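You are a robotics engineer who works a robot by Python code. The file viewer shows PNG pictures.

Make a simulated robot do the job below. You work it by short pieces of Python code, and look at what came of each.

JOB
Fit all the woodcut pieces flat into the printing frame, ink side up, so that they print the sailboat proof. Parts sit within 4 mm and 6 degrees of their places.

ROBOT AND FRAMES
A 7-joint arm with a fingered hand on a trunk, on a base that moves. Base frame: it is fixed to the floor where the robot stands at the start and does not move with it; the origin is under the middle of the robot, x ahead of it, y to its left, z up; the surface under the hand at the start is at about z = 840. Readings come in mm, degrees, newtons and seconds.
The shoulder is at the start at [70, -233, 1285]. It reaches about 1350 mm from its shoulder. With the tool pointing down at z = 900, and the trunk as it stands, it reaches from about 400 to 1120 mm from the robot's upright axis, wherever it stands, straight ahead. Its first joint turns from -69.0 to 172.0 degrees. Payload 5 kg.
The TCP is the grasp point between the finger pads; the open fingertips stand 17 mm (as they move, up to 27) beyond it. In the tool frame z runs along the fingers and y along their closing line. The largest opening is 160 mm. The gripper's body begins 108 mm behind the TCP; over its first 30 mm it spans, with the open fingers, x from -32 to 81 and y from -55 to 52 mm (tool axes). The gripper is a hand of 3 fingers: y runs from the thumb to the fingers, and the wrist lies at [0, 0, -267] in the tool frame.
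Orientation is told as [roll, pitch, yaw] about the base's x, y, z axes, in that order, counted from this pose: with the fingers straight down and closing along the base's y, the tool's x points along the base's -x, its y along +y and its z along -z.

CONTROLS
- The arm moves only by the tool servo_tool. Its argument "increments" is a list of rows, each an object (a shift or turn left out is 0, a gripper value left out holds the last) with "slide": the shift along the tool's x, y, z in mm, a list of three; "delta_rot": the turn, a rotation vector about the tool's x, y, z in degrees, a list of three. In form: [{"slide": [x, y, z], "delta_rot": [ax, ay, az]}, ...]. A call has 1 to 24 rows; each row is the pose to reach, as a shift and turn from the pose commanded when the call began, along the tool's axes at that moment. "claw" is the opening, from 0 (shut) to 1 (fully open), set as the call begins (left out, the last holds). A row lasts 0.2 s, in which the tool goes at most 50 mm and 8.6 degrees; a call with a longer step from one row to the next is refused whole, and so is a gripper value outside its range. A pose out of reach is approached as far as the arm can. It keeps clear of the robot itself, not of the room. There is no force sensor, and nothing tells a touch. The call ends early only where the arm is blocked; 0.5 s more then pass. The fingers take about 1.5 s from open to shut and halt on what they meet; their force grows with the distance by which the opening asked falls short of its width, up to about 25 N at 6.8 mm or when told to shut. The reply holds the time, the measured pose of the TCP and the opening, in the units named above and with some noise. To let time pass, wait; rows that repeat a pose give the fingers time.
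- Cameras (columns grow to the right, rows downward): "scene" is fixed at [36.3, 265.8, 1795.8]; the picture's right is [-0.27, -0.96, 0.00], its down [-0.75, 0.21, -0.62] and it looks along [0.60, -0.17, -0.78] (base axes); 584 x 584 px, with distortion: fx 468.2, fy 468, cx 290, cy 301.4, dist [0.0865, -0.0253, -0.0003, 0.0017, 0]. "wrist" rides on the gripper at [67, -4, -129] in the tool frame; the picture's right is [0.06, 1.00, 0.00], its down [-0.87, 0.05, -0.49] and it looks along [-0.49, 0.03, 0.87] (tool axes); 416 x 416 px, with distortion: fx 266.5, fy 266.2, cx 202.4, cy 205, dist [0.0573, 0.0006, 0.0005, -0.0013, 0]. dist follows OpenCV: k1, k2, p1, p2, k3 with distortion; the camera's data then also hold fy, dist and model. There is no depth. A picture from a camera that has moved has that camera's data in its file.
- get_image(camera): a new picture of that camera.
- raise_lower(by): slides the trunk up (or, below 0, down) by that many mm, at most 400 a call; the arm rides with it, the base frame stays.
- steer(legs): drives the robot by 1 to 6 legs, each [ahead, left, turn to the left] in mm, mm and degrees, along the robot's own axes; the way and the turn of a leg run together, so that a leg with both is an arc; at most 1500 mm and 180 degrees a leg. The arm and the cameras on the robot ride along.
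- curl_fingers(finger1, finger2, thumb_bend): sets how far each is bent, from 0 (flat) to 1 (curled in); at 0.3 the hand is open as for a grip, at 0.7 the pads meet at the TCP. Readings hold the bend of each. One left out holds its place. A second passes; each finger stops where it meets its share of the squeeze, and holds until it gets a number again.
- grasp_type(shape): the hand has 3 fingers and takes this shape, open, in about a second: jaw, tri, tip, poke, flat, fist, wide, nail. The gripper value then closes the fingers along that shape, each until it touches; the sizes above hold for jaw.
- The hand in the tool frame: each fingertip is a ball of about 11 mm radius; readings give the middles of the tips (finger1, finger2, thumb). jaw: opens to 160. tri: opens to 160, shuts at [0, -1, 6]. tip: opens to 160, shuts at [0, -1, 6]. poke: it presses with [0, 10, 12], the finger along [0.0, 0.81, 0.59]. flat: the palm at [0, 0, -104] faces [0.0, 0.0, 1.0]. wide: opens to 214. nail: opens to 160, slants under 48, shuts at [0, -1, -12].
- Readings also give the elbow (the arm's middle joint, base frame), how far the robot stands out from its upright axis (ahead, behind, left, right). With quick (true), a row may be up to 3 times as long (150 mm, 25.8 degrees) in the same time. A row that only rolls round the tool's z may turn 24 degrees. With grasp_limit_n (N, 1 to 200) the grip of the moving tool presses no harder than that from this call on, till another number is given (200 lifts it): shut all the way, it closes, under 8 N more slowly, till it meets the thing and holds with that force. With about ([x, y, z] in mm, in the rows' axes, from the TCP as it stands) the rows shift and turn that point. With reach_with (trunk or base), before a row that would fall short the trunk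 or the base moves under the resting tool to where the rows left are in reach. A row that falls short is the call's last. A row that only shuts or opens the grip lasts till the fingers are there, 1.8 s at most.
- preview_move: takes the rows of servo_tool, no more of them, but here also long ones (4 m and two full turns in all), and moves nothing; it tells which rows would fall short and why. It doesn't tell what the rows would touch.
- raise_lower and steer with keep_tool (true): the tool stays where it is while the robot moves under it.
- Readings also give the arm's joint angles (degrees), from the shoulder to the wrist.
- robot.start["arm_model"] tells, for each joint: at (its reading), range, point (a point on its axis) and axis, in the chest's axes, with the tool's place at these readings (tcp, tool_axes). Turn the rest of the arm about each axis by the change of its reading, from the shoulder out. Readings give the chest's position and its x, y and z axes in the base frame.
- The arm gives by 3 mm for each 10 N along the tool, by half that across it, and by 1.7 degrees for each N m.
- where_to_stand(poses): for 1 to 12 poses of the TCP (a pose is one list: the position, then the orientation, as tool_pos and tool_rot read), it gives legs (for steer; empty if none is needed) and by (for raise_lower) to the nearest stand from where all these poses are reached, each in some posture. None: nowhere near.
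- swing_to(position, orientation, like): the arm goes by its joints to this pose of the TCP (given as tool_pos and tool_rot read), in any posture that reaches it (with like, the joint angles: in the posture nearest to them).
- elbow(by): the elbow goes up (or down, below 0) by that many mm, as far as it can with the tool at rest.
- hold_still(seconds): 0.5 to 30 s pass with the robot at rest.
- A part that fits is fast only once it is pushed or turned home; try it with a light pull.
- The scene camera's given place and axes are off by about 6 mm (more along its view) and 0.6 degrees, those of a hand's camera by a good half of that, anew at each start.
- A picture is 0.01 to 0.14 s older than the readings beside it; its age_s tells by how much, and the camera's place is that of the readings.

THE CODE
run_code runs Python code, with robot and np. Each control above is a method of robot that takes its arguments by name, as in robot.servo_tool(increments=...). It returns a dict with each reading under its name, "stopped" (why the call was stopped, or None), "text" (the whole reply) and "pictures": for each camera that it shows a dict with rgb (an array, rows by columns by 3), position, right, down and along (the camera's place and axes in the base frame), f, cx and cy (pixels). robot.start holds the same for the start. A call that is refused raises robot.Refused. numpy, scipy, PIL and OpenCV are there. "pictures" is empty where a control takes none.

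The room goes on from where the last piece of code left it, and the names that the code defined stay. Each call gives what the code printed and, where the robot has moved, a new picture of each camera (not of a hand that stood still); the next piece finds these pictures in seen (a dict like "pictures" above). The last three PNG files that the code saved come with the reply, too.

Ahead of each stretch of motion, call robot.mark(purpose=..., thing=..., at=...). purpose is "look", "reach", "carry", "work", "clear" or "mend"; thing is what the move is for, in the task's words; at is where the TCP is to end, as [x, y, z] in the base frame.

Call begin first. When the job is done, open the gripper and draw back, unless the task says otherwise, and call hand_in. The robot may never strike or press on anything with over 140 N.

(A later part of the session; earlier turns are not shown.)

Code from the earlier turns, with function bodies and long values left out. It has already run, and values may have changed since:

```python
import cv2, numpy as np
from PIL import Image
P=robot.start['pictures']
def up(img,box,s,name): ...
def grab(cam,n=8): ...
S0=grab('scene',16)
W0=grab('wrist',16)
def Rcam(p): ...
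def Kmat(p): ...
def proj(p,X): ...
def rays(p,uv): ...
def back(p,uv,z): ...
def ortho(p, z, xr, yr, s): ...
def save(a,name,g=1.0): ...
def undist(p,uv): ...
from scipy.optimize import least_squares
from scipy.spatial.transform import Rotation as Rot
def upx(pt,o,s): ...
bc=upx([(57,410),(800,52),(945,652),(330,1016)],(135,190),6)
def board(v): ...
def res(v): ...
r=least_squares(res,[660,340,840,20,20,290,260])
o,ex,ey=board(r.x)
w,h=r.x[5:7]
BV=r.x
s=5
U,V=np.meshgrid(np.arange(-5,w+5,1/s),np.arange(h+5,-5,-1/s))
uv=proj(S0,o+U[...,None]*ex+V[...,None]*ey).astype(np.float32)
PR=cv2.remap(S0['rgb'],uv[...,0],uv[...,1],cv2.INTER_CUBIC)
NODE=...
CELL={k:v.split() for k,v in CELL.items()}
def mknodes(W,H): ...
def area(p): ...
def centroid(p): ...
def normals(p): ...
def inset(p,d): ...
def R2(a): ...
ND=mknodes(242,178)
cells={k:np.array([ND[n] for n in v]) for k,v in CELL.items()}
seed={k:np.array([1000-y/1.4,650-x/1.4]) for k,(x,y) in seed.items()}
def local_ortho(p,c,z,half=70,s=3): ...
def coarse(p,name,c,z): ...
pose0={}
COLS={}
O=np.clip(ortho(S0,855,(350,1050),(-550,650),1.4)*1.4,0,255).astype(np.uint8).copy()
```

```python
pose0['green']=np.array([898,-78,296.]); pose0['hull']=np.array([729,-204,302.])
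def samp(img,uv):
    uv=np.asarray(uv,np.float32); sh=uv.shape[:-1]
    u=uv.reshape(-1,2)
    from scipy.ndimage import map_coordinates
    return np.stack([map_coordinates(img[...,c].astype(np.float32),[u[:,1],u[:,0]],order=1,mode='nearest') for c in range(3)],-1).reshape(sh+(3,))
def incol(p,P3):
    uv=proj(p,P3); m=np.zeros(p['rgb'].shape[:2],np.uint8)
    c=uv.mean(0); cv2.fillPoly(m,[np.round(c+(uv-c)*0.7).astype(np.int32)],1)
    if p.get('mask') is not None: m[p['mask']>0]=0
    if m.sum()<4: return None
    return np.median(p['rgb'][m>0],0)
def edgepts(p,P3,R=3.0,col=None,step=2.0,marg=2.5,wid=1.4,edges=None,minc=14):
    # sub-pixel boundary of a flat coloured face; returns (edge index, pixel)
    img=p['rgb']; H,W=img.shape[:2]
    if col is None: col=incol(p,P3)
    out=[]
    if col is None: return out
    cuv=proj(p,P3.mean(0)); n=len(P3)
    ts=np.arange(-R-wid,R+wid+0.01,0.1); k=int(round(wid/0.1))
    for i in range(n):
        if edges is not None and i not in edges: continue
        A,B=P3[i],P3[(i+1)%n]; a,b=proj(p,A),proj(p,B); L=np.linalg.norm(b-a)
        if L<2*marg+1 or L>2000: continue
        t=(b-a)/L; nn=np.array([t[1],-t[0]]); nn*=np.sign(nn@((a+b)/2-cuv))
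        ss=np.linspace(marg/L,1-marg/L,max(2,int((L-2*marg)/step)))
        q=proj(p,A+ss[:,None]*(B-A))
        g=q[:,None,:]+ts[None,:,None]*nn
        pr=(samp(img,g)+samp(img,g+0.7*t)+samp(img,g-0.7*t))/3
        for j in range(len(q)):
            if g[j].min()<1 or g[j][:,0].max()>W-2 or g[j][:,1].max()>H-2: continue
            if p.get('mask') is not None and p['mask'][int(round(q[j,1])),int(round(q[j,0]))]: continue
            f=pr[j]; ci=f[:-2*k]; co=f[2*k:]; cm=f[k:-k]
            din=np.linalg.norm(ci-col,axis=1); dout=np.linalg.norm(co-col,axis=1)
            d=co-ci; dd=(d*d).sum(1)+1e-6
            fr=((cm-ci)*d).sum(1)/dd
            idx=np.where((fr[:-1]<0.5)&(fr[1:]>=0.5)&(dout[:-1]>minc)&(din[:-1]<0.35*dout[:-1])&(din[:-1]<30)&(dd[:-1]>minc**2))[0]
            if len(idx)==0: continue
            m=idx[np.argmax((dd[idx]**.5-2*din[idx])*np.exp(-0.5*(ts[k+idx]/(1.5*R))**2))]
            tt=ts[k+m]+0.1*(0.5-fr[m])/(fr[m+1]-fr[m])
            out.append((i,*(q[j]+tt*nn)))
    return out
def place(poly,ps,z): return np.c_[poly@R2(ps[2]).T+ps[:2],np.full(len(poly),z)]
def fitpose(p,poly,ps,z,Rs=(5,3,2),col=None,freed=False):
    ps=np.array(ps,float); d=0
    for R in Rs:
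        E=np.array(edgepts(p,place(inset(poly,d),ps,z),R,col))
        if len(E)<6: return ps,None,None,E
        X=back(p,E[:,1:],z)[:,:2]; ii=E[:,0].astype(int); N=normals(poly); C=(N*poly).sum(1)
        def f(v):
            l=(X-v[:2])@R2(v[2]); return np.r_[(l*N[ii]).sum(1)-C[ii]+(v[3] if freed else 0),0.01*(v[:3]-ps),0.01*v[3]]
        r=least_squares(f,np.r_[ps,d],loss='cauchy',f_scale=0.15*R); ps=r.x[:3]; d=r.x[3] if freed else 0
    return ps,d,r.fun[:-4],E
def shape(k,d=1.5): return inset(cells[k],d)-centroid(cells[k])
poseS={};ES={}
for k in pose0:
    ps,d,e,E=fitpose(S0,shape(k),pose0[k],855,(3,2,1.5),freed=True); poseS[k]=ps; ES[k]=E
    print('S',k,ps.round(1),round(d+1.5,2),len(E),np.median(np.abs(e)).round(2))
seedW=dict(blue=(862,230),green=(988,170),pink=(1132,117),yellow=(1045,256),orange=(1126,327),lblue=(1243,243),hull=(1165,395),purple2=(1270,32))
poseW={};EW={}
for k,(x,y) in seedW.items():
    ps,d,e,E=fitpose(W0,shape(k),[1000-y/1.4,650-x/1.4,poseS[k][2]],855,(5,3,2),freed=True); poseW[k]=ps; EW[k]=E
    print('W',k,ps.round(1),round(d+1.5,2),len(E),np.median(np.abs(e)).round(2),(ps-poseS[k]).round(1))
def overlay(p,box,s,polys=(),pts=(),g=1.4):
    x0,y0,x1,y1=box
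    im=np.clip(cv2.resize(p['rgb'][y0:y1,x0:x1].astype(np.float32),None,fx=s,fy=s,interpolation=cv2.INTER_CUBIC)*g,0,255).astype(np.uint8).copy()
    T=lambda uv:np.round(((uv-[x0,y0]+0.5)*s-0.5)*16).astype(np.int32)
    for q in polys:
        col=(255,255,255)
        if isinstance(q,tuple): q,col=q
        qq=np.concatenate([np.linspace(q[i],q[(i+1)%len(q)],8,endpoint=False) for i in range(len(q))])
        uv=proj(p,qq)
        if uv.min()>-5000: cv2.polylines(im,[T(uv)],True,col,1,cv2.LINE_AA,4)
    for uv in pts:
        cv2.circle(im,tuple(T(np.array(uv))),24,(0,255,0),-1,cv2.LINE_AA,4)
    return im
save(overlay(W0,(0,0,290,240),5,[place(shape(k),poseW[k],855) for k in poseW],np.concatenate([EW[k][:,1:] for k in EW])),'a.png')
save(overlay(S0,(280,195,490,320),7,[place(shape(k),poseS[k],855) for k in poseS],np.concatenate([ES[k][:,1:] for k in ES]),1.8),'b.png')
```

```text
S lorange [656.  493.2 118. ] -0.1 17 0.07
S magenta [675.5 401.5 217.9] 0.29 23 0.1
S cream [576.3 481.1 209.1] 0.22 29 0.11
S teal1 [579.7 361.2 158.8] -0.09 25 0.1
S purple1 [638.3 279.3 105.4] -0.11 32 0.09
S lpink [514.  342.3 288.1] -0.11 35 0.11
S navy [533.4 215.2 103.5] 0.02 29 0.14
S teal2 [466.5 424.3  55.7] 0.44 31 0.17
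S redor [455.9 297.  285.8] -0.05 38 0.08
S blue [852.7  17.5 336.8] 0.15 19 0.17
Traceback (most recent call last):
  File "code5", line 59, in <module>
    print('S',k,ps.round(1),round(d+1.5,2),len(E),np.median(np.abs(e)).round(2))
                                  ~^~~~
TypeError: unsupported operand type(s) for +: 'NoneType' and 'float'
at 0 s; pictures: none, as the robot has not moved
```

```python
poseS={};ES={}
for k in pose0:
    ps,d,e,E=fitpose(S0,shape(k,0.5),pose0[k],855,(3,2,1.5),freed=True); poseS[k]=ps
    if d is None: print(k,'fail'); continue
    ES[k]=E
    print('S',k,ps.round(1),round(d+.5,2),len(E),np.median(np.abs(e)).round(2))
seedW=dict(blue=(862,230),green=(988,170),pink=(1132,117),yellow=(1045,256),orange=(1126,327),lblue=(1243,243),hull=(1165,395),purple2=(1270,32))
poseW={};EW={}
for k,(x,y) in seedW.items():
    ps,d,e,E=fitpose(W0,shape(k,.5),[1000-y/1.4,650-x/1.4,poseS[k][2]],855,(5,3,2),freed=True); poseW[k]=ps
    if d is None: print(k,'fail'); continue
    EW[k]=E
    print('W',k,ps.round(1),round(d+.5,2),len(E),np.median(np.abs(e)).round(2),(ps-poseS[k]).round(1))
def overlay(p,box,s,polys=(),pts=(),g=1.4):
    x0,y0,x1,y1=box
    im=np.clip(cv2.resize(p['rgb'][y0:y1,x0:x1].astype(np.float32),None,fx=s,fy=s,interpolation=cv2.INTER_CUBIC)*g,0,255).astype(np.uint8).copy()
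    T=lambda uv:np.round(((uv-[x0,y0]+0.5)*s-0.5)*16).astype(np.int32)
    for q in polys:
        col=(255,255,255)
        if isinstance(q,tuple): q,col=q
        qq=np.concatenate([np.linspace(q[i],q[(i+1)%len(q)],8,endpoint=False) for i in range(len(q))])
        uv=proj(p,qq)
        if uv.min()>-5000: cv2.polylines(im,[T(uv)],True,col,1,cv2.LINE_AA,4)
    for uv in pts:
        cv2.circle(im,tuple(int(a) for a in T(np.array(uv))),24,(0,255,0),-1,cv2.LINE_AA,4)
    return im
save(overlay(W0,(0,0,290,240),5,[place(shape(k,.5),poseW[k],855) for k in poseW],np.concatenate([EW[k][:,1:] for k in EW])),'a.png')
save(overlay(S0,(280,195,490,320),7,[place(shape(k,.5),poseS[k],855) for k in poseS],np.concatenate([ES[k][:,1:] for k in ES]),1.8),'b.png')
```

```text
S lorange [656.  493.2 118. ] -0.1 17 0.07
S magenta [675.5 401.5 217.9] 0.29 23 0.1
S cream [576.3 481.1 209.1] 0.22 29 0.1
S teal1 [579.7 361.2 158.8] -0.09 25 0.09
S purple1 [638.3 279.3 105.4] -0.11 32 0.09
S lpink [514.  342.3 288.1] -0.11 35 0.11
S navy [533.4 215.2 103.5] 0.02 29 0.14
S teal2 [466.5 424.3  55.7] 0.44 31 0.17
S redor [455.9 297.  285.8] -0.05 38 0.08
S blue [852.7  17.5 336.8] 0.15 19 0.17
green fail
S pink [ 934.5 -181.7  323.1] -0.56 16 0.13
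S purple2 [ 998.6 -285.9  250. ] -0.21 11 0.16
S yellow [ 833.7 -118.9  170.7] -0.17 16 0.09
S orange [ 781.2 -177.7  279.4] -0.45 20 0.08
S lblue [ 841.1 -266.6  147.4] -0.45 15 0.12
S teal3 [ 873.7 -336.4  196.6] -0.45 21 0.08
S hull [ 729.8 -203.5  299.1] 0.62 32 0.13
S white [ 686.8 -247.9   28.2] -0.21 35 0.13
S dpurple [ 751.1 -314.3  294.2] 0.32 14 0.08
S red [ 771.2 -413.2  239.9] -0.25 21 0.19
W blue [835.4  36.5 336.8] 0.33 57 0.09 [-17.4  19.   -0. ]
W green [881.8 -55.3 303.1] 0.8 42 0.1 [-16.2  22.7   7.1]
W pink [ 915.5 -156.3  324.1] 0.42 46 0.11 [-19.   25.4   0.9]
W yellow [817.6 -96.8 170.3] 0.64 50 0.08 [-16.1  22.2  -0.3]
W orange [ 766.9 -153.9  279.6] 0.09 65 0.17 [-14.3  23.9   0.2]
W lblue [ 826.1 -240.2  148.4] 0.23 56 0.14 [-15.   26.3   1. ]
W hull [ 715.7 -178.7  299.6] 0.44 86 0.05 [-14.1  24.8   0.5]
W purple2 [ 977.1 -256.2  252.2] 0.24 23 0.13 [-21.5  29.7   2.2]
at 0 s; pictures: a.png, b.png
```

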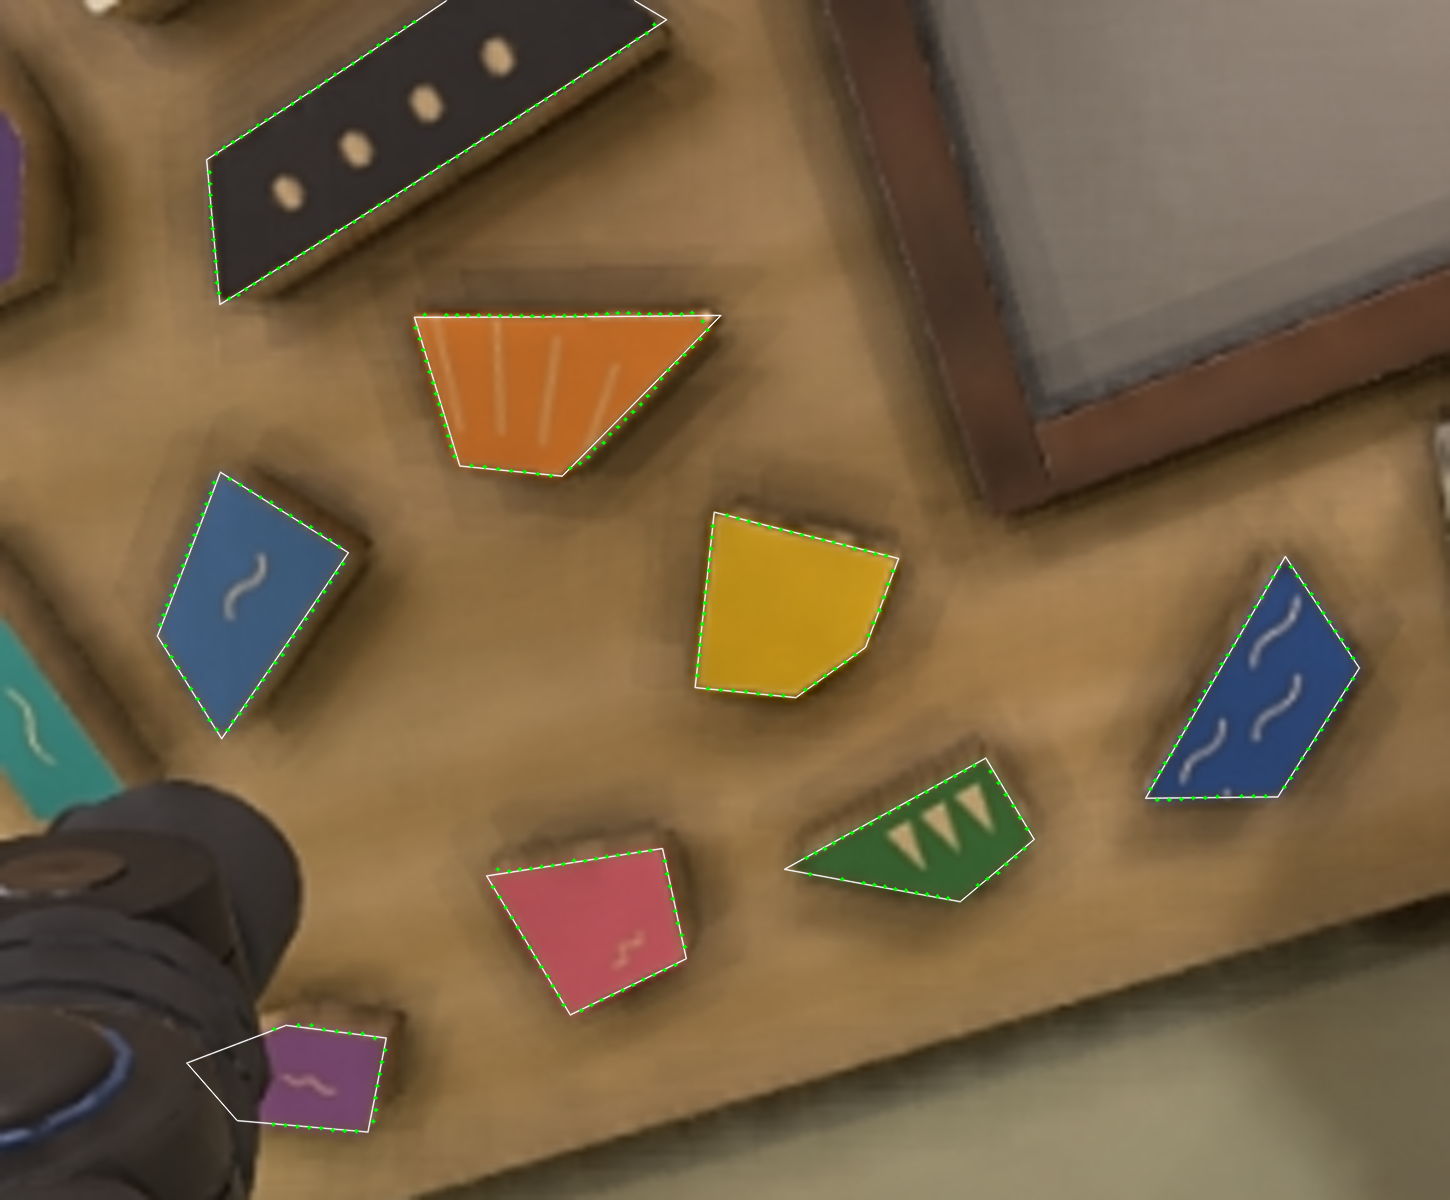

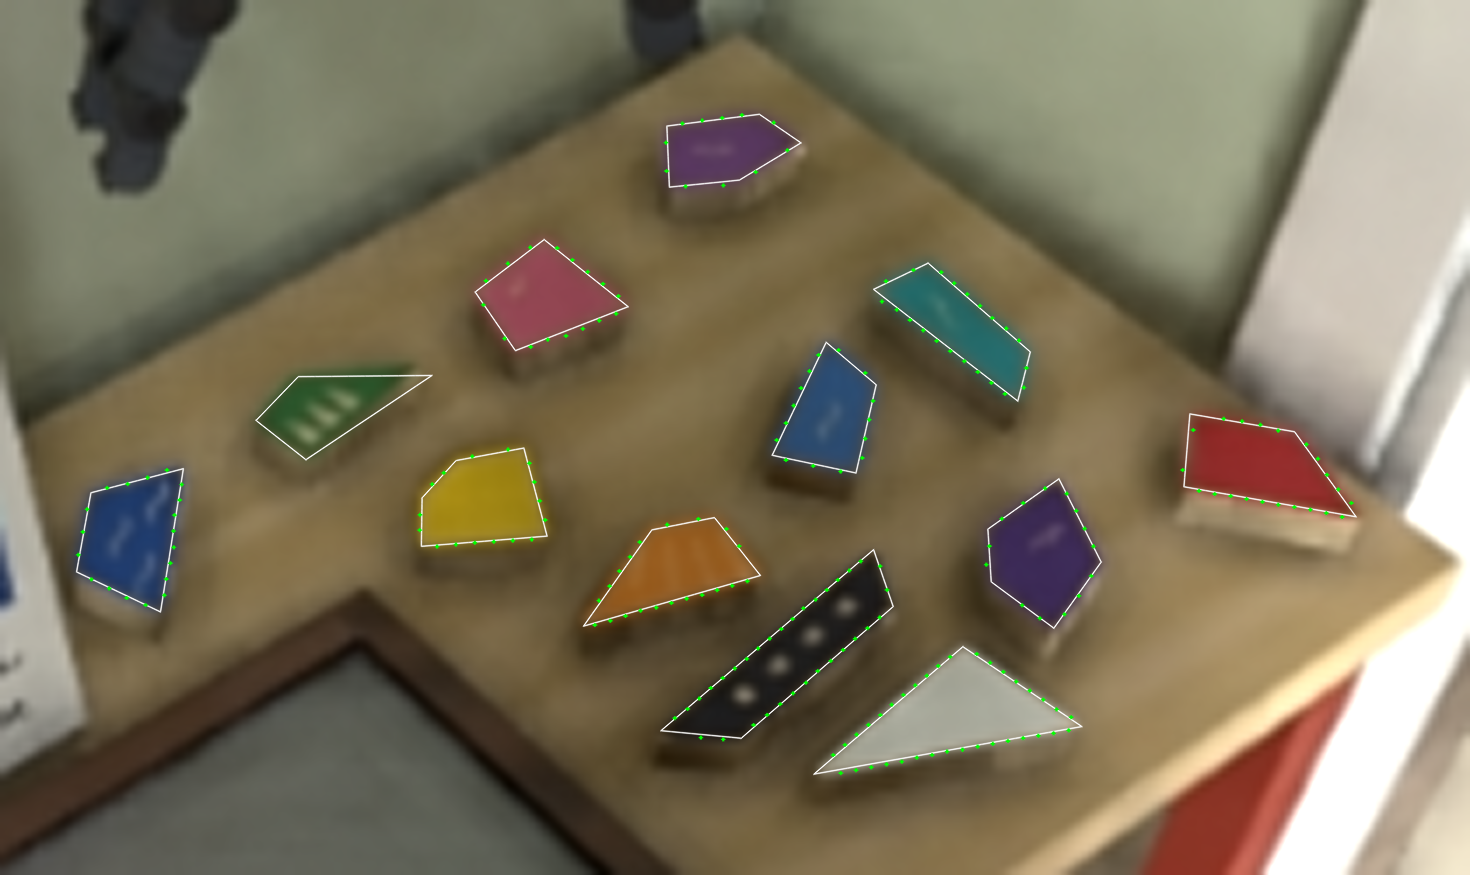

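```python
save(overlay(S0,(238,272,398,404),9,g=2.2),'a.png')
save(overlay(W0,(150,0,416,130),6,g=1.8),'b.png')
# first rough alignment of the scene camera to the wrist camera
def corr(p,v):
    q=dict(p); R=Rot.from_rotvec(np.radians(v[3:6])).as_matrix()
    q['position']=p['position']+v[:3]
    for k in('right','down','along'): q[k]=R@p[k]
    return q
ks=[k for k in EW if k in ES]
def f(v):
    s=corr(S0,v[:6]); w=corr(W0,v[6:12]); z=v[12]; out=[]
    for k in ks:
        a=back(s,proj(S0,place(shape(k),poseS[k],855)),z); b=back(w,proj(W0,place(shape(k),poseW[k],855)),z)
        out.append((a-b)[:,:2].ravel()/0.7)
    return np.concatenate(out+[v[:3]/5,v[3:6]/0.45,v[6:9]/2.5,v[9:12]/0.25,[(z-858)/8]])
r=least_squares(f,np.r_[np.zeros(12),858]); print(r.x.round(2),np.std(r.fun), np.sqrt(np.diag(np.linalg.inv(r.jac.T@r.jac))).round(2))
S1=corr(S0,r.x[:6]); ZT0=r.x[12]
```

```text
[-1.1600e+00  5.9400e+00 -1.0260e+01  2.3000e-01  1.1000e-01  4.3000e-01
  2.9000e-01 -1.4900e+00  2.8400e+00  4.0000e-02 -5.6000e-01  3.0000e-02
  8.5519e+02] 1.2730582655527833 [4.15 3.67 3.83 0.14 0.14 0.2  2.4  2.35 2.23 0.19 0.2  0.2  3.36]
at 0 s; pictures: a.png, b.png
```

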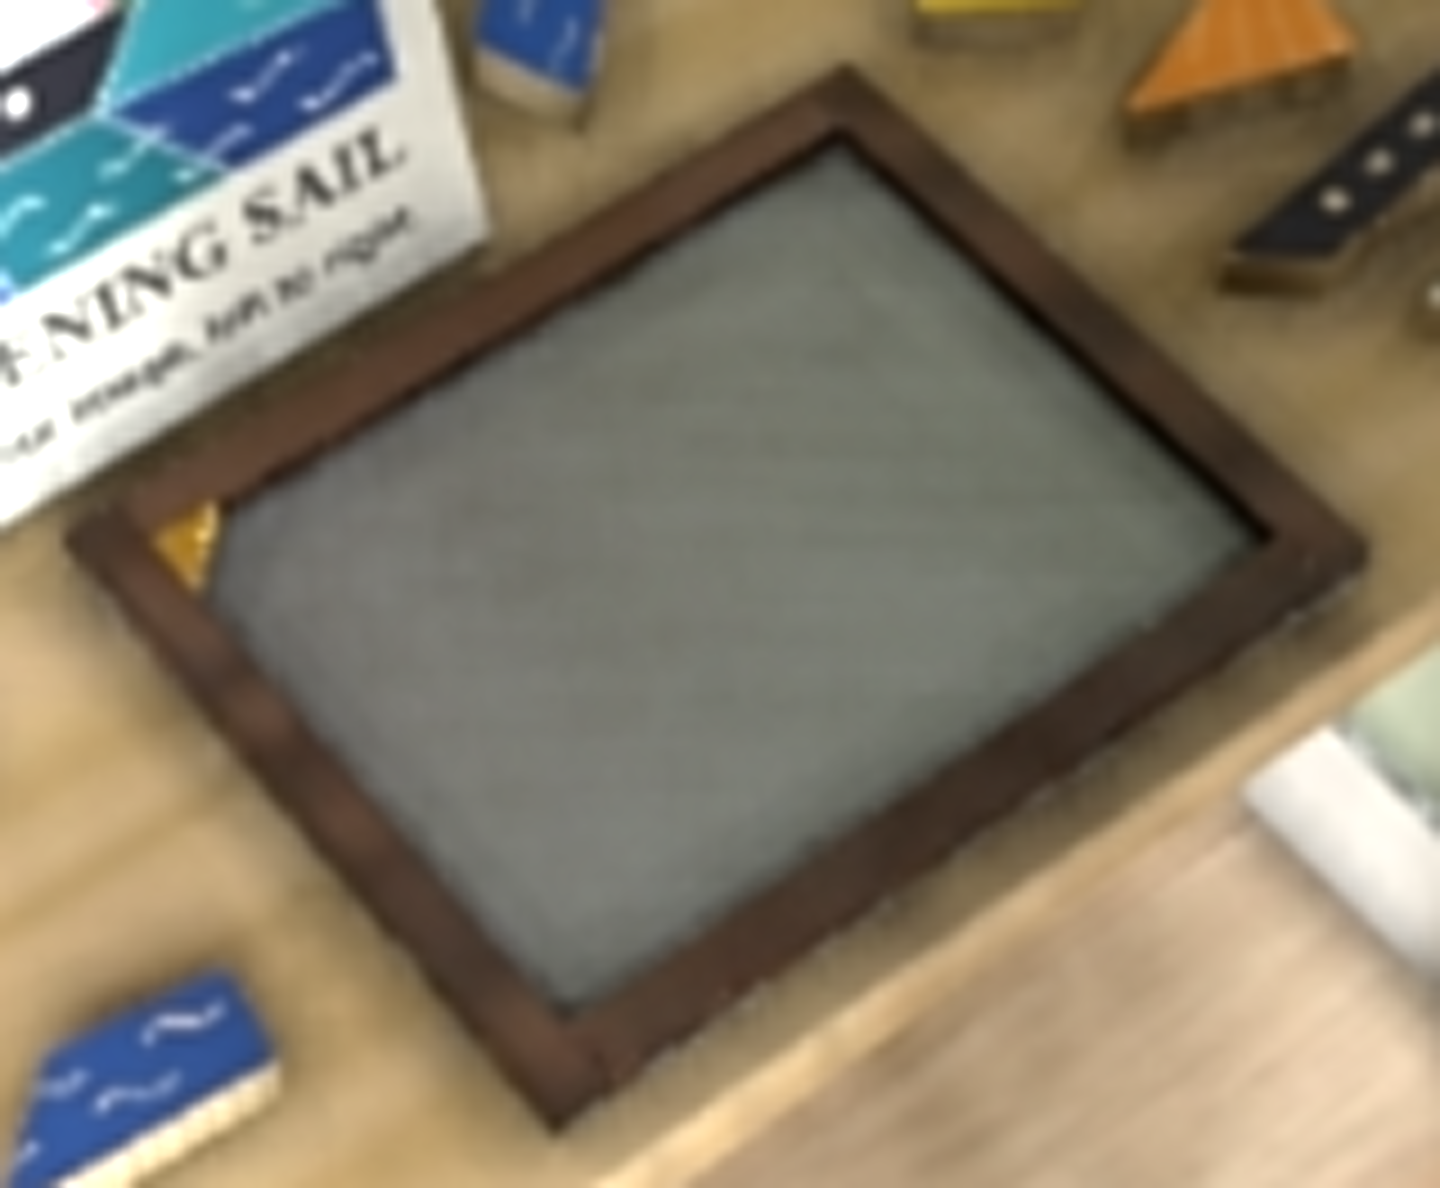

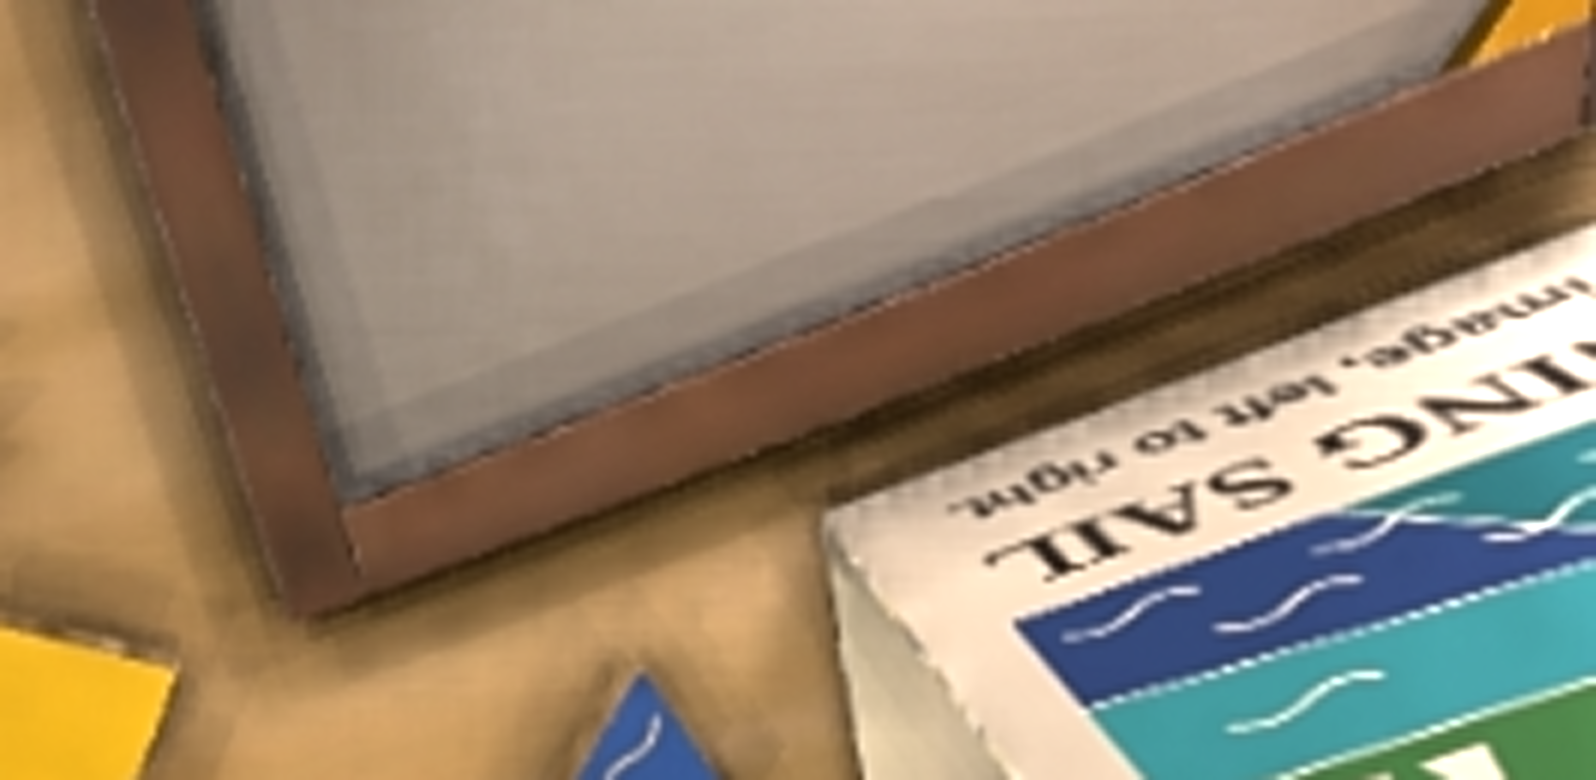

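```python
np.set_printoptions(suppress=True,precision=2,linewidth=160)
fi=upx([(155,538),(838,128),(1277,537),(567,1020)],(238,272),9)
for z in (846,850,855):
    X=back(S1,fi,z); print(z,X[:,:2].round(1).tolist(),np.linalg.norm(X-np.roll(X,-1,0),axis=1),np.degrees(np.arctan2(*(X[0]-X[3])[1::-1])),np.degrees(np.arctan2(*(X[1]-X[2])[1::-1])))
X=back(S1,fi,850); FC=X.mean(0)[:2]; FA=21.8
def touv(X,FCc=None):
    X=np.asarray(X,float); d=(X[...,:2]-FC)@R2(FA-90); return d
def frm(uv): return np.asarray(uv,float)@R2(FA-90).T+FC
print(FC,touv(X))
tc=np.array([(84,364),(386,200),(489,272),(164,506)])
print('table',touv(back(S1,tc,838)))
print('board',touv(back(S1,bc[2:],838)))
o,ex,ey=board(BV)
for k in poseS:
    q=back(S1,proj(S0,place(shape(k),poseS[k],855)),ZT0); c=back(S1,proj(S0,np.r_[poseS[k][:2],855]),ZT0)[0]
    print(k,c[:2],touv(c), round((poseS[k][2]-(FA-90)+180)%360-180,1))
# thickness from side faces
for name,top,bot,o_,s_ in [('navy',(790,432),(797,455),(80,320),5),('purple1',(620,262),(627,283),(80,320),5),('teal2',(408,678),(412,697),(80,320),5),('redor',(698,630),(702,650),(80,320),5)]:
    t=back(S1,upx([top],o_,s_),ZT0)[0]; b=upx([bot],o_,s_)[0]
    hs=np.arange(5,30,.1); e=[np.linalg.norm(proj(S1,t-[0,0,h])-b) for h in hs]; print(name,hs[np.argmin(e)],min(e))
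```

```text
846 [[686.1, 189.9], [776.3, -33.4], [608.0, -102.4], [517.4, 121.8]] [240.76 181.87 241.8  181.97] 21.963384268242155 22.289136751192185
850 [[683.4, 190.2], [773.1, -32.1], [605.5, -100.8], [515.3, 122.5]] [239.74 181.09 240.77 181.2 ] 21.963384268242155 22.289136751192217
855 [[679.9, 190.7], [769.2, -30.5], [602.5, -98.8], [512.8, 123.3]] [238.46 180.12 239.48 180.23] 21.96338426824217 22.28913675119222
[644.33  44.96] [[-120.38   90.19]
 [ 119.35   90.95]
 [ 120.9   -90.14]
 [-119.87  -91.  ]]
table [[-481.3   258.6 ]
 [ 483.39  262.25]
 [ 492.28 -117.56]
 [-477.43 -131.49]]
board [[  19.48  125.77]
 [-282.28  124.33]]
lorange [644.37 504.88] [-427.02  170.83] -173.8
magenta [664.07 414.36] [-335.66  155.51] -73.9
cream [565.69 492.4 ] [-444.65   93.14] -82.7
teal1 [569.7  373.79] [-333.03   52.82] -133.0
purple1 [627.93 293.32] [-236.69   77.  ] 173.6
lpink [504.97 354.68] [-339.33  -14.38] -3.7
navy [524.83 229.17] [-215.42  -42.55] 171.7
teal2 [457.53 435.39] [-431.88  -28.45] 123.9
redor [447.82 309.42] [-318.53  -84.25] -6.0
blue [840.48  36.64] [ 80.57 179.03] 45.0
green [885.41 -57.03] [184.22 185.96] 4.2
pink [ 921.74 -158.79] [292.2 181.9] 31.3
purple2 [ 985.1  -260.65] [410.3 202.9] -41.8
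yellow [822.28 -97.84] [198.66 112.19] -121.1
orange [ 770.9  -156.11] [233.69  42.85] -12.4
lblue [ 830.13 -242.96] [336.33  65.58] -144.4
teal3 [ 862.52 -311.28] [411.79  70.29] -95.2
hull [ 720.43 -181.85] [238.85 -13.58] 7.3
white [ 678.25 -225.92] [264.1  -69.11] 96.4
dpurple [ 741.89 -290.64] [347.82 -34.05] 2.4
red [ 762.07 -387.6 ] [445.35 -51.33] -51.9
navy 22.799999999999937 0.4737297565686443
purple1 19.299999999999947 0.17291499129137913
teal2 17.499999999999957 1.2156526751840264
redor 20.699999999999946 0.4162633228780608
at 0 s; pictures: none, as the robot has not moved
```

```python
def rayhit(poly,o,d,r=11.0):
    # ball of radius r comes from far along -d toward o ; returns t of its centre (o+t d), edge, distance from edge ends
    N=normals(poly); best=(-1e9,None,None)
    n=len(poly)
    for i in range(n):
        a,b=poly[i],poly[(i+1)%n]; dn=N[i]@d
        if dn>1e-6:
            t=(N[i]@(a-o)+r)/dn; c=o+t*d-r*N[i]; L=np.linalg.norm(b-a); s=(c-a)@(b-a)/L
            if 0<=s<=L and t>best[0]: best=(t,i,min(s,L-s))
        w=a-o; h=r*r-(w@w-(w@d)**2)
        if h>0:
            t=w@d+np.sqrt(h)
            if t>best[0]+1e-6: best=(t,-1,0)
    return best
def grasps(poly):
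    N=normals(poly); out=[]
    for i in range(len(poly)):
        y=N[i]; x=np.array([-y[1],y[0]])   # tool x seen from above (z down)
        best={}
        for s in np.arange(-25,25.1,0.5):
            o=s*x
            f1=rayhit(poly,o+15*x,y); f2=rayhit(poly,o-15*x,y); th=rayhit(poly,o,-y)
            if f1[1]!=i or f2[1]!=i or th[1] in(None,-1): continue
            al=np.degrees(np.arccos(np.clip(-N[th[1]]@y,-1,1)))
            m=min(f1[2],f2[2],th[2])
            if m<2.5 or al>36: continue
            cost=abs(s)*0.5+max(0,8-m)*1.2+al*0.25
            if th[1] not in best or cost<best[th[1]]['cost']:
                best[th[1]]=dict(fe=i,te=th[1],s=s,al=al,m=m,cost=cost,w=f1[0]+th[0]-22,c=o+y*(f1[0]-th[0])/2,y=y,phi=np.degrees(np.arctan2(-y[1],-y[0])))
        out+=best.values()
    return sorted(out,key=lambda g:g['cost'])
for k in CELL:
    c=CELL[k]
    for g in grasps(shape(k,.5)):
        print(k,'F',c[g['fe']],c[(g['fe']+1)%len(c)],'T',c[g['te']],c[(g['te']+1)%len(c)],'s %.0f al %.0f m %.1f w %.0f phi_place %.0f phi_pick %.0f cost %.1f'%(g['s'],g['al'],g['m'],g['w'],g['phi'],(g['phi']+poseS[k][2]-(FA-90)+130)%360-130,g['cost']))
AM=robot.start['arm_model']
def fk(q,chest=None,axes=None):
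    R=np.eye(3); t=np.zeros(3); pts=[]
    for i in range(7):
        p=np.array(AM['point'][i]); a=np.array(AM['axis'][i]); a=a/np.linalg.norm(a)
        pts.append(R@p+t)
        Ri=Rot.from_rotvec(a*np.radians(q[i]-AM['at'][i])).as_matrix()
        t=t+R@(p-Ri@p); R=R@Ri
    pts.append(R@np.array(AM['tcp'])+t); Rt=R@np.array(AM['tool_axes']).T
    C=np.array(robot.start['chest position'] if chest is None else chest); A=np.array(robot.start['chest axes'] if axes is None else axes).T
    return np.array(pts)@A.T+C, A@Rt
print(fk(robot.start['joint angles']))
r=robot.preview_move(increments=[{'slide':[200,60,90],'delta_rot':[0,0,-50]}]); print(r)
```

```text
yellow F l1 TL T t1 s1 s -1 al 8 m 7.1 w 44 phi_place 180 phi_pick 59 cost 3.6
yellow F TL t1 T s2 l1 s 0 al 10 m 6.0 w 45 phi_place -90 phi_pick 149 cost 5.3
magenta F t1 t2 T j1 s1 s 0 al 19 m 11.8 w 41 phi_place -90 phi_pick 196 cost 4.8
magenta F j1 s1 T t1 t2 s 0 al 19 m 7.8 w 40 phi_place 109 phi_pick 35 cost 5.0
lorange F s1 j1 T j2 s2 s 0 al 14 m 8.7 w 30 phi_place -71 phi_pick 115 cost 3.4
lorange F j2 s2 T s1 j1 s 0 al 14 m 10.7 w 30 phi_place 123 phi_pick -51 cost 3.4
lorange F j1 j2 T s2 s1 s -3 al 16 m 2.9 w 54 phi_place 32 phi_pick 218 cost 11.5
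orange F j2 l2 T l1 s2 s 8 al 6 m 6.0 w 35 phi_place 85 phi_pick 73 cost 7.5
redor F l2 j2 T h1 l3 s 0 al 5 m 15.5 w 37 phi_place -95 phi_pick -101 cost 1.2
redor F h1 l3 T l2 j2 s 5 al 5 m 8.1 w 36 phi_place 90 phi_pick 84 cost 3.7
red F m4 h1 T j2 m3 s 0 al 0 m 11.2 w 40 phi_place 90 phi_pick 38 cost 0.0
red F j2 m3 T m4 h1 s 6 al 0 m 4.7 w 40 phi_place -90 phi_pick 218 cost 7.2
red F m3 m4 T h1 j2 s -2 al 31 m 5.1 w 53 phi_place 0 phi_pick -52 cost 11.9
cream F j2 m1 T m1 m3 s 2 al 32 m 7.9 w 27 phi_place -148 phi_pick 130 cost 9.2
cream F m1 m3 T j2 m1 s -2 al 32 m 8.2 w 26 phi_place 0 phi_pick -83 cost 9.3
white F m2 k5 T m4 m2 s 0 al 31 m 12.2 w 37 phi_place -31 phi_pick 65 cost 7.8
white F m4 m2 T m2 k5 s 0 al 31 m 14.5 w 37 phi_place 180 phi_pick -84 cost 7.8
purple1 F t2 t3 T k1 m2 s 0 al 7 m 9.3 w 33 phi_place -90 phi_pick 84 cost 1.7
purple1 F k1 m2 T t2 t3 s 0 al 7 m 21.0 w 33 phi_place 97 phi_pick -90 cost 1.7
dpurple F k1 t3 T c1 c2 s 13 al 17 m 6.2 w 37 phi_place 151 phi_pick 153 cost 13.0
dpurple F t3 c1 T r1 k1 s -12 al 15 m 3.7 w 39 phi_place -90 phi_pick -88 cost 15.1
dpurple F r1 k1 T c1 c2 s -12 al 29 m 5.1 w 38 phi_place 105 phi_pick 107 cost 16.4
lpink F k2 k3 T m2 k1 s -0 al 30 m 7.0 w 36 phi_place 67 phi_pick 63 cost 9.0
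lpink F m2 k1 T k2 k3 s 3 al 30 m 7.9 w 35 phi_place -83 phi_pick -87 cost 9.2
purple2 F k4 k2 T k1 r1 s 10 al 29 m 3.3 w 35 phi_place 133 phi_pick 92 cost 17.6
pink F k5 k3 T k2 k4 s 0 al 16 m 10.2 w 49 phi_place 149 phi_pick 180 cost 3.9
pink F k4 k5 T k3 k2 s 0 al 18 m 11.9 w 44 phi_place 49 phi_pick 80 cost 4.4
pink F k3 k2 T k4 k5 s -4 al 18 m 6.8 w 46 phi_place -113 phi_pick -82 cost 7.9
pink F k2 k4 T k5 k3 s 5 al 16 m 3.2 w 51 phi_place -47 phi_pick -15 cost 12.2
green F r3 k5 T k4 r2 s -6 al 12 m 5.9 w 34 phi_place 90 phi_pick 94 cost 8.7
hull F h1 h2 T h3 h4 s 0 al 0 m 45.4 w 23 phi_place -90 phi_pick -83 cost 0.0
hull F h3 h4 T h1 h2 s 0 al 0 m 30.4 w 23 phi_place 90 phi_pick 97 cost 0.0
lblue F h4 l4 T l3 h1 s 0 al 8 m 15.8 w 29 phi_place 82 phi_pick -63 cost 2.0
lblue F l3 h1 T h4 l4 s -2 al 8 m 8.3 w 29 phi_place -90 phi_pick 126 cost 2.8
teal1 F l4 h4 T b1 BL s 0 al 8 m 15.0 w 29 phi_place -98 phi_pick 129 cost 2.0
teal1 F b1 BL T l4 h4 s 4 al 8 m 7.9 w 28 phi_place 90 phi_pick -43 cost 3.9
blue F b2 b1 T h4 h5 s 0 al 0 m 20.3 w 34 phi_place 90 phi_pick 135 cost 0.0
blue F h4 h5 T b2 b1 s 0 al 0 m 5.8 w 34 phi_place -90 phi_pick -45 cost 2.9
teal2 F b3 b2 T h5 h3 s -3 al 0 m 8.1 w 34 phi_place 90 phi_pick 214 cost 1.5
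teal2 F h5 h3 T b3 b2 s -11 al 0 m 8.1 w 34 phi_place -90 phi_pick 34 cost 5.5
teal2 F b2 h5 T h3 b3 s 12 al 16 m 2.8 w 44 phi_place 155 phi_pick -81 cost 16.0
navy F h3 r4 T BR b3 s 0 al 4 m 13.9 w 31 phi_place -86 phi_pick 86 cost 1.1
navy F BR b3 T h3 r4 s -7 al 4 m 8.0 w 30 phi_place 90 phi_pick -98 cost 4.6
teal3 F h2 r3 T r4 h3 s 0 al 4 m 11.9 w 26 phi_place -90 phi_pick 175 cost 1.1
teal3 F r4 h3 T h2 r3 s 0 al 4 m 20.3 w 26 phi_place 94 phi_pick -1 cost 1.1
(array([[  69.91, -147.1 , 1284.91],
       [  69.91, -235.  , 1284.98],
       [ 214.68, -294.6 , 1347.28],
       [ 567.98, -399.33, 1489.48],
       [ 760.97,  -20.83, 1460.62],
       [ 793.39,  -32.68, 1372.94],
       [ 793.65,  -32.73, 1317.94],
       [ 794.75,  -33.12, 1106.23]]), array([[-1.,  0.,  0.],
       [ 0.,  1., -0.],
       [-0., -0., -1.]]))
{'stopped': None, 'text': 'every row is in reach\nfingertips at the last pose, as now bent (base frame): [[520.0, 73.0, 1005.0], [540.0, 96.0, 1005.0], [670.0, -32.0, 1007.0]]', 'every row is in reach': '', 'fingertips at the last pose, as now bent (base frame)': [[520.0, 73.0, 1005.0], [540.0, 96.0, 1005.0], [670.0, -32.0, 1007.0]], 'pictures': {}}
at 0 s; pictures: scene, wrist
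```

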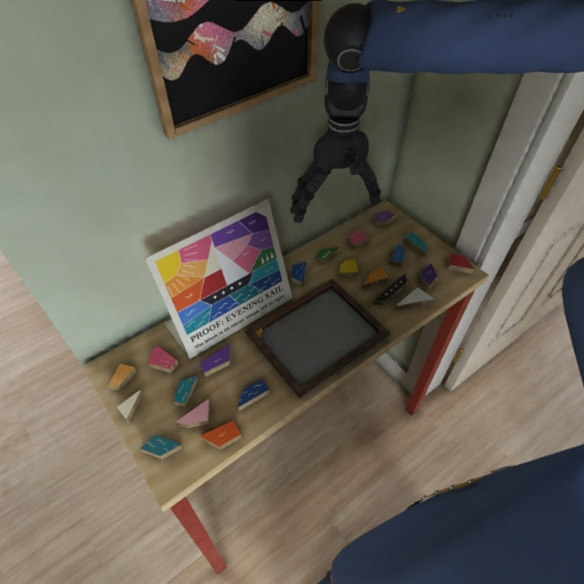

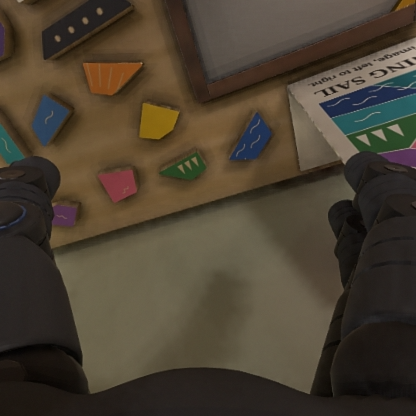

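```python
save(overlay(S0,(360,60,584,430),4,g=1.3),'a.png')
for nm,px,z in [('baseboard floor',(378,363),0),('baseboard floor2',(402,385),0),('door bottom',(449,390),5),('door bottom2',(565,322),5),('leg',(412,414),0),('legL',(220,572),0)]:
    print(nm,touv(back(S1,[px],z)))
# project hypothetical verticals
ls=[]
for u,v in [(500,275),(500,0),(500,-70),(500,-140),(520,275)]:
    b=frm([u,v]); ls.append(np.array([[*b,0],[*b,700],[*b,1400],[*b,700]]))
save(overlay(S0,(360,0,584,430),4,ls,g=1.3),'b.png')
```

```text
baseboard floor [[505.23 146.04]]
baseboard floor2 [[511.67   8.03]]
door bottom [[ 648.1  -124.31]]
door bottom2 [[1329.03 -197.17]]
leg [[ 449.71 -108.12]]
legL [[-458.67 -115.45]]
at 0 s; pictures: a.png, b.png
```

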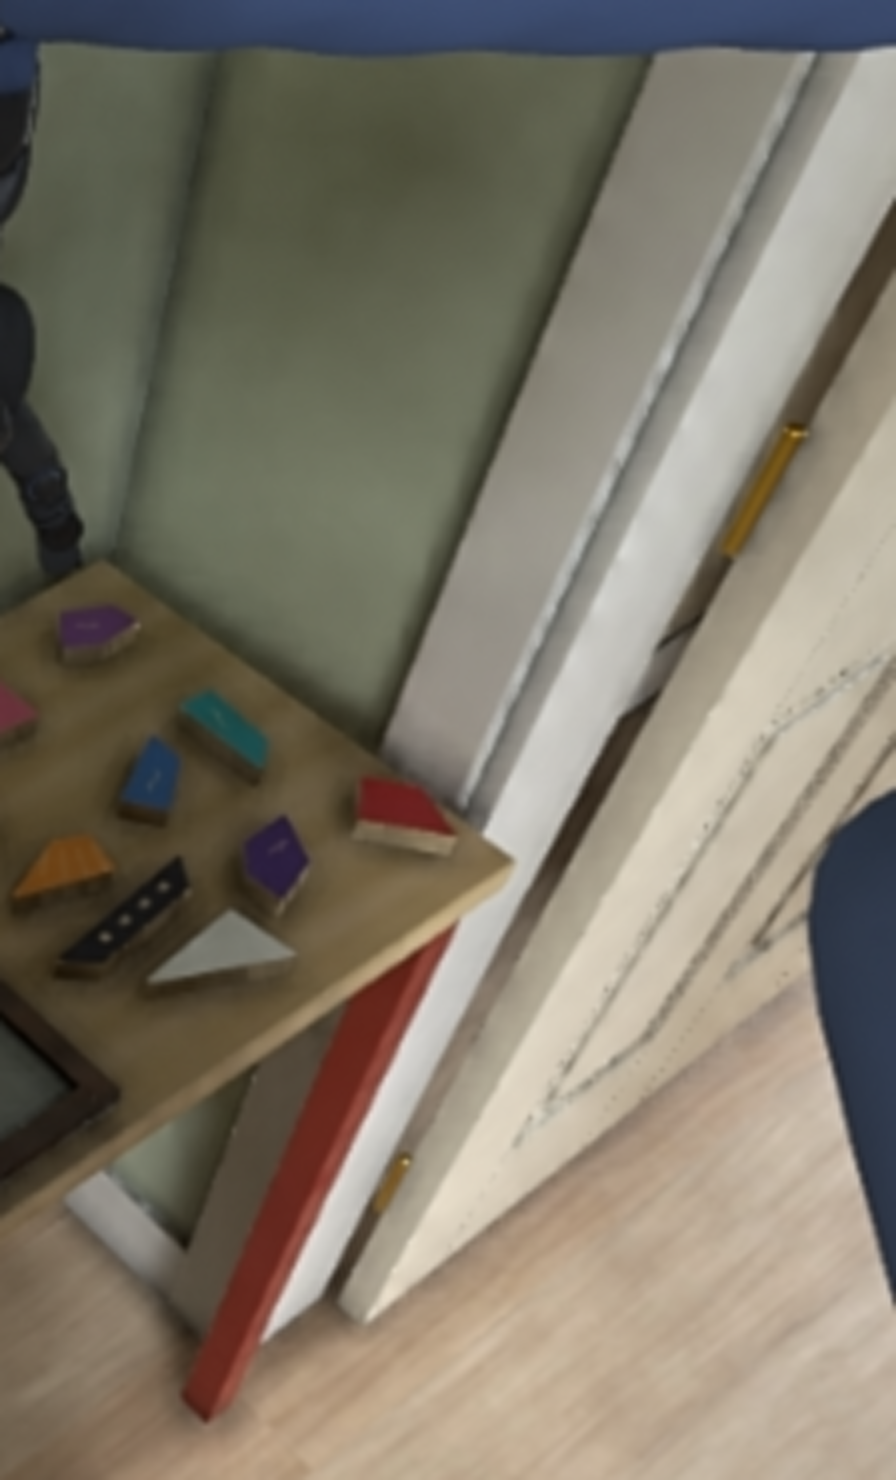

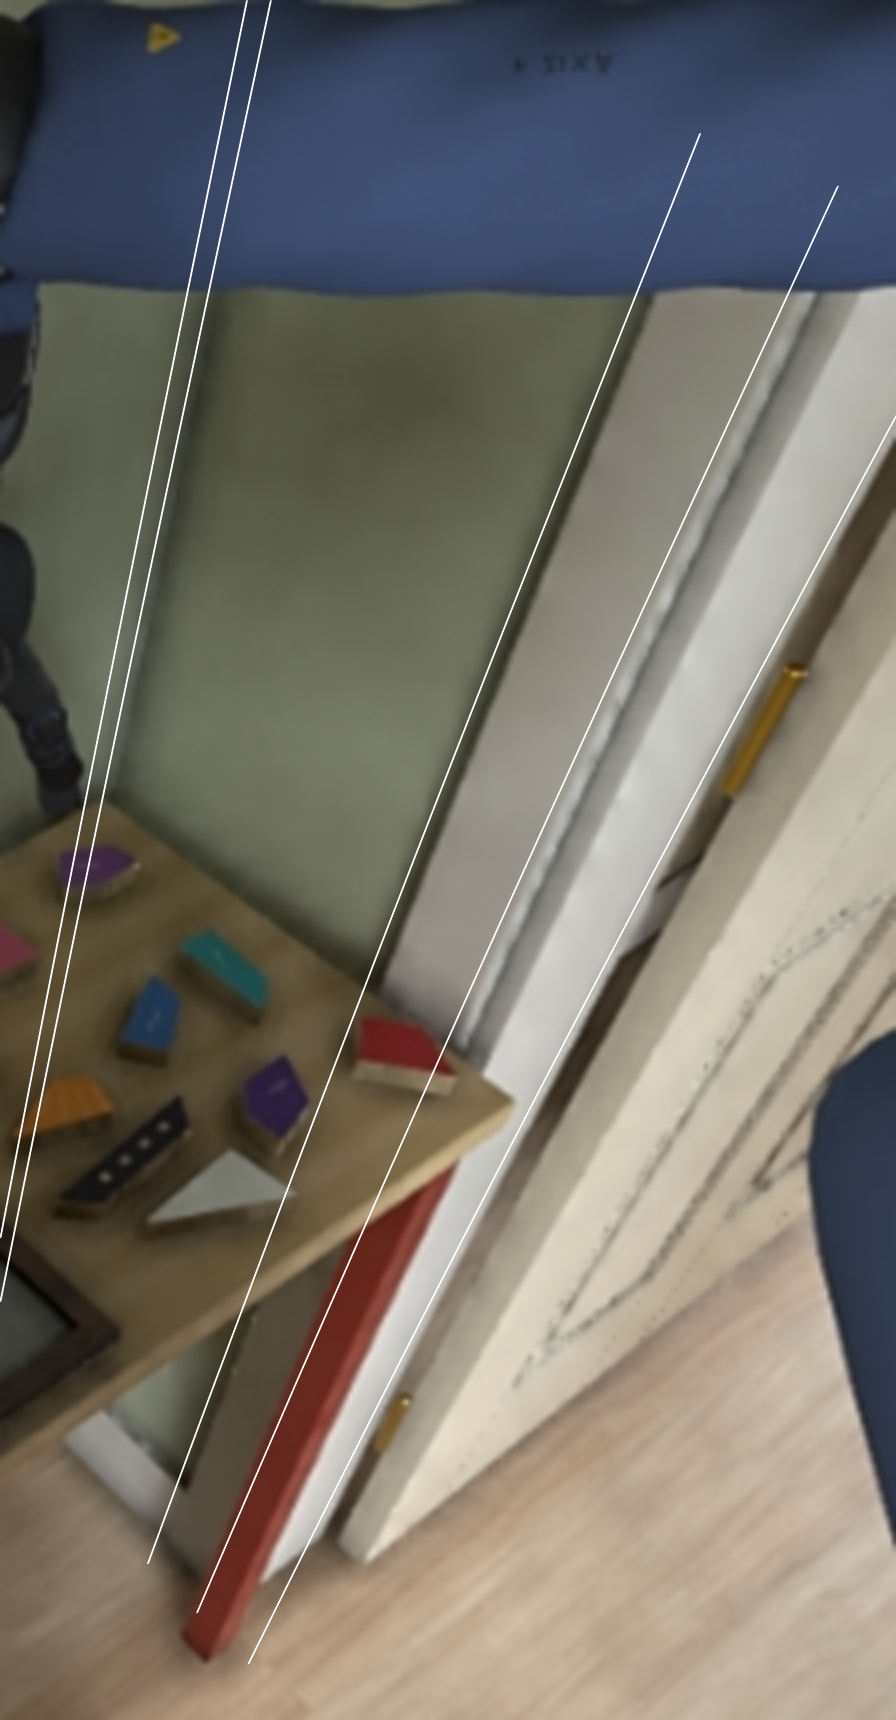

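```python
D0=np.diag([-1.,1,-1])
def Ryaw(psi): return Rot.from_euler('z',psi,degrees=True).as_matrix()@D0
def Rread(rpy): return Rot.from_euler('xyz',rpy,degrees=True).as_matrix()@D0
CMD=dict(p=np.array([800.,-35,1100]),psi=0.0,tilt=np.zeros(3))
def Rcmd(psi,tilt): return Rot.from_rotvec(np.radians(tilt)).as_matrix()@Ryaw(psi)
LOG=[]; VIEWS=[]
def timeparam(Q,vmax=44,wmax=8.2,acc=0.45,vlim=None):
    # Q: dense [x,y,z,psi,tx,ty,tz]; returns poses, one for each row, with soft start and stop
    dl=np.linalg.norm(np.diff(Q[:,:3],axis=0),axis=1); da=np.linalg.norm(np.diff(Q[:,3:],axis=0),axis=1)
    vm=vmax if vlim is None else np.minimum(vmax,vlim[1:])
    c=np.r_[0,np.cumsum(np.maximum(dl/vm,da/wmax)+1e-9)]; T=c[-1]
    n=1
    while True:
        i=np.arange(n); w=np.minimum(1,np.minimum((i+1)*acc,(n-i)*acc))
        if w.sum()>=T: break
        n+=1
    s=np.cumsum(w)/w.sum()*T
    return np.stack([np.interp(s,c,Q[:,j]) for j in range(Q.shape[1])],1)
def torows(Q):
    R0=Rcmd(CMD['psi'],CMD['tilt']); rows=[]
    for q in Q:
        R=Rcmd(q[3],q[4:7])
        rows.append(dict(slide=[round(float(a),3) for a in R0.T@(q[:3]-CMD['p'])],delta_rot=[round(float(a),3) for a in np.degrees(Rot.from_matrix(R0.T@R).as_rotvec())]))
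    return rows
def curQ(): return np.r_[CMD['p'],CMD['psi'],CMD['tilt']]
def run(Q,claw=None,**kw):
    global LAST
    for a in range(0,len(Q),24):
        q=Q[a:a+24]; args=dict(increments=torows(q),**kw)
        if claw is not None and a==0: args['claw']=float(claw)
        r=robot.servo_tool(**args); LAST=r
        CMD.update(p=q[-1,:3].copy(),psi=float(q[-1,3]),tilt=q[-1,4:7].copy())
        LOG.append(dict(cmd=q[-1].copy(),r={k:v for k,v in r.items() if k!='pictures'}))
        if r['stopped']: print('STOPPED',r['stopped'],r['text']); raise RuntimeError('stopped')
    return r
def show(r=None):
    r=r or LAST
    dR=np.degrees(Rot.from_matrix(Rread(r['tool_rot'])@Rcmd(CMD['psi'],CMD['tilt']).T).as_rotvec())
    print('t',r['t'],'pos',r['tool_pos'],'err',np.array(r['tool_pos'])-CMD['p'],dR,'w',r['grip_width'],'tips',r['fingertips'],'\n  q',r['joint angles'],'elbow uv',touv(r['elbow']),r['elbow'][2],'chest',r['chest position'])
def bez(P,n=200):
    from scipy.special import comb
    P=np.array(P,float); m=len(P)-1; s=np.linspace(0,1,n)[:,None]
    return sum(comb(m,i)*s**i*(1-s)**(m-i)*P[i] for i in range(m+1))
def mkq(p,psi,tilt=(0,0,0)): return np.r_[p,psi,tilt].astype(float)
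def view(tag,r=None,n=4,**info):
    r=r or LAST
    p=grab('wrist',n); p['tag']=tag; p['tool_pos']=np.array(r['tool_pos']); p['tool_R']=Rread(r['tool_rot']); p['tips']=np.array(r['fingertips']); p['cmd']=curQ(); p.update(info)
    VIEWS.append(p); return p
W0.update(tag='start',tool_pos=np.array(robot.start['tool_pos']),tool_R=Rread(robot.start['tool_rot']),tips=np.array(robot.start['fingertips']),cmd=curQ()); VIEWS.append(W0)
tgt=np.r_[frm([10,-50]),1010]
robot.mark(purpose='reach',thing='navy woodcut piece',at=[525,229,873])
Q=timeparam(bez([curQ(),mkq(np.r_[frm([100,0]),1070],FA+4),mkq(tgt,FA+30)]))
print(len(Q),robot.preview_move(increments=torows(Q))['text'])
r=run(Q); show(); print(r['text'])
V1=view('frame')
print(V1['position'],r['pictures']['wrist']['position'])
save(overlay(V1,(0,0,416,416),3.2),'a.png')
```

```text
8 every row is in reach
fingertips at the last pose, as now bent (base frame): [[521.0, 63.0, 1005.0], [539.0, 86.0, 1005.0], [673.0, -38.0, 1007.0]]
t 2.8 pos [602.0, 17.3, 1013.6] err [0.38 0.2  3.6 ] [-0.14 -0.02 -0.1 ] w 160.1 tips [[14.8, 89.7, 6.4], [-15.1, 89.5, 6.9], [0.1, -92.8, 4.4]] 
  q [118.7, 18.4, -112.7, 120.8, -65.4, 16.7, 48.9] elbow uv [ 361.32 -240.95] 1531.3 chest [6.2, -3.3, 1286.0]
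t: 2.8
tool_pos: [602.0, 17.3, 1013.6]
tool_rot: [-0.1, 0.1, 51.7]
grip_width: 160.1
shape: jaw
bend: [0.3, 0.3, 0.3]
fingertips: [[14.8, 89.7, 6.4], [-15.1, 89.5, 6.9], [0.1, -92.8, 4.4]]
joint angles: [118.7, 18.4, -112.7, 120.8, -65.4, 16.7, 48.9]
elbow: [554.8, -380.0, 1531.3]
joints allow a turn about the tool's z of: [120.0, -220.0]
trunk travel left (down, up): [-675.0, 265.0]
robot x, y, heading: [0.1, -2.7, -0.0]
stands out: [693.0, 280.0, 280.0, 467.0]
chest position: [6.2, -3.3, 1286.0]
chest axes: [[1.0, 0.0001, -0.0044], [-0.0001, 1.0, 0.0023], [0.0044, -0.0023, 1.0]]
Traceback (most recent call last):
  File "code11", line 57, in <module>
    print(V1['position'],r['pictures']['wrist']['position'])
                         ~~~~~~~~~~~~~^^^^^^^^^
KeyError: 'wrist'
at 3 s; pictures: scene, wrist
```

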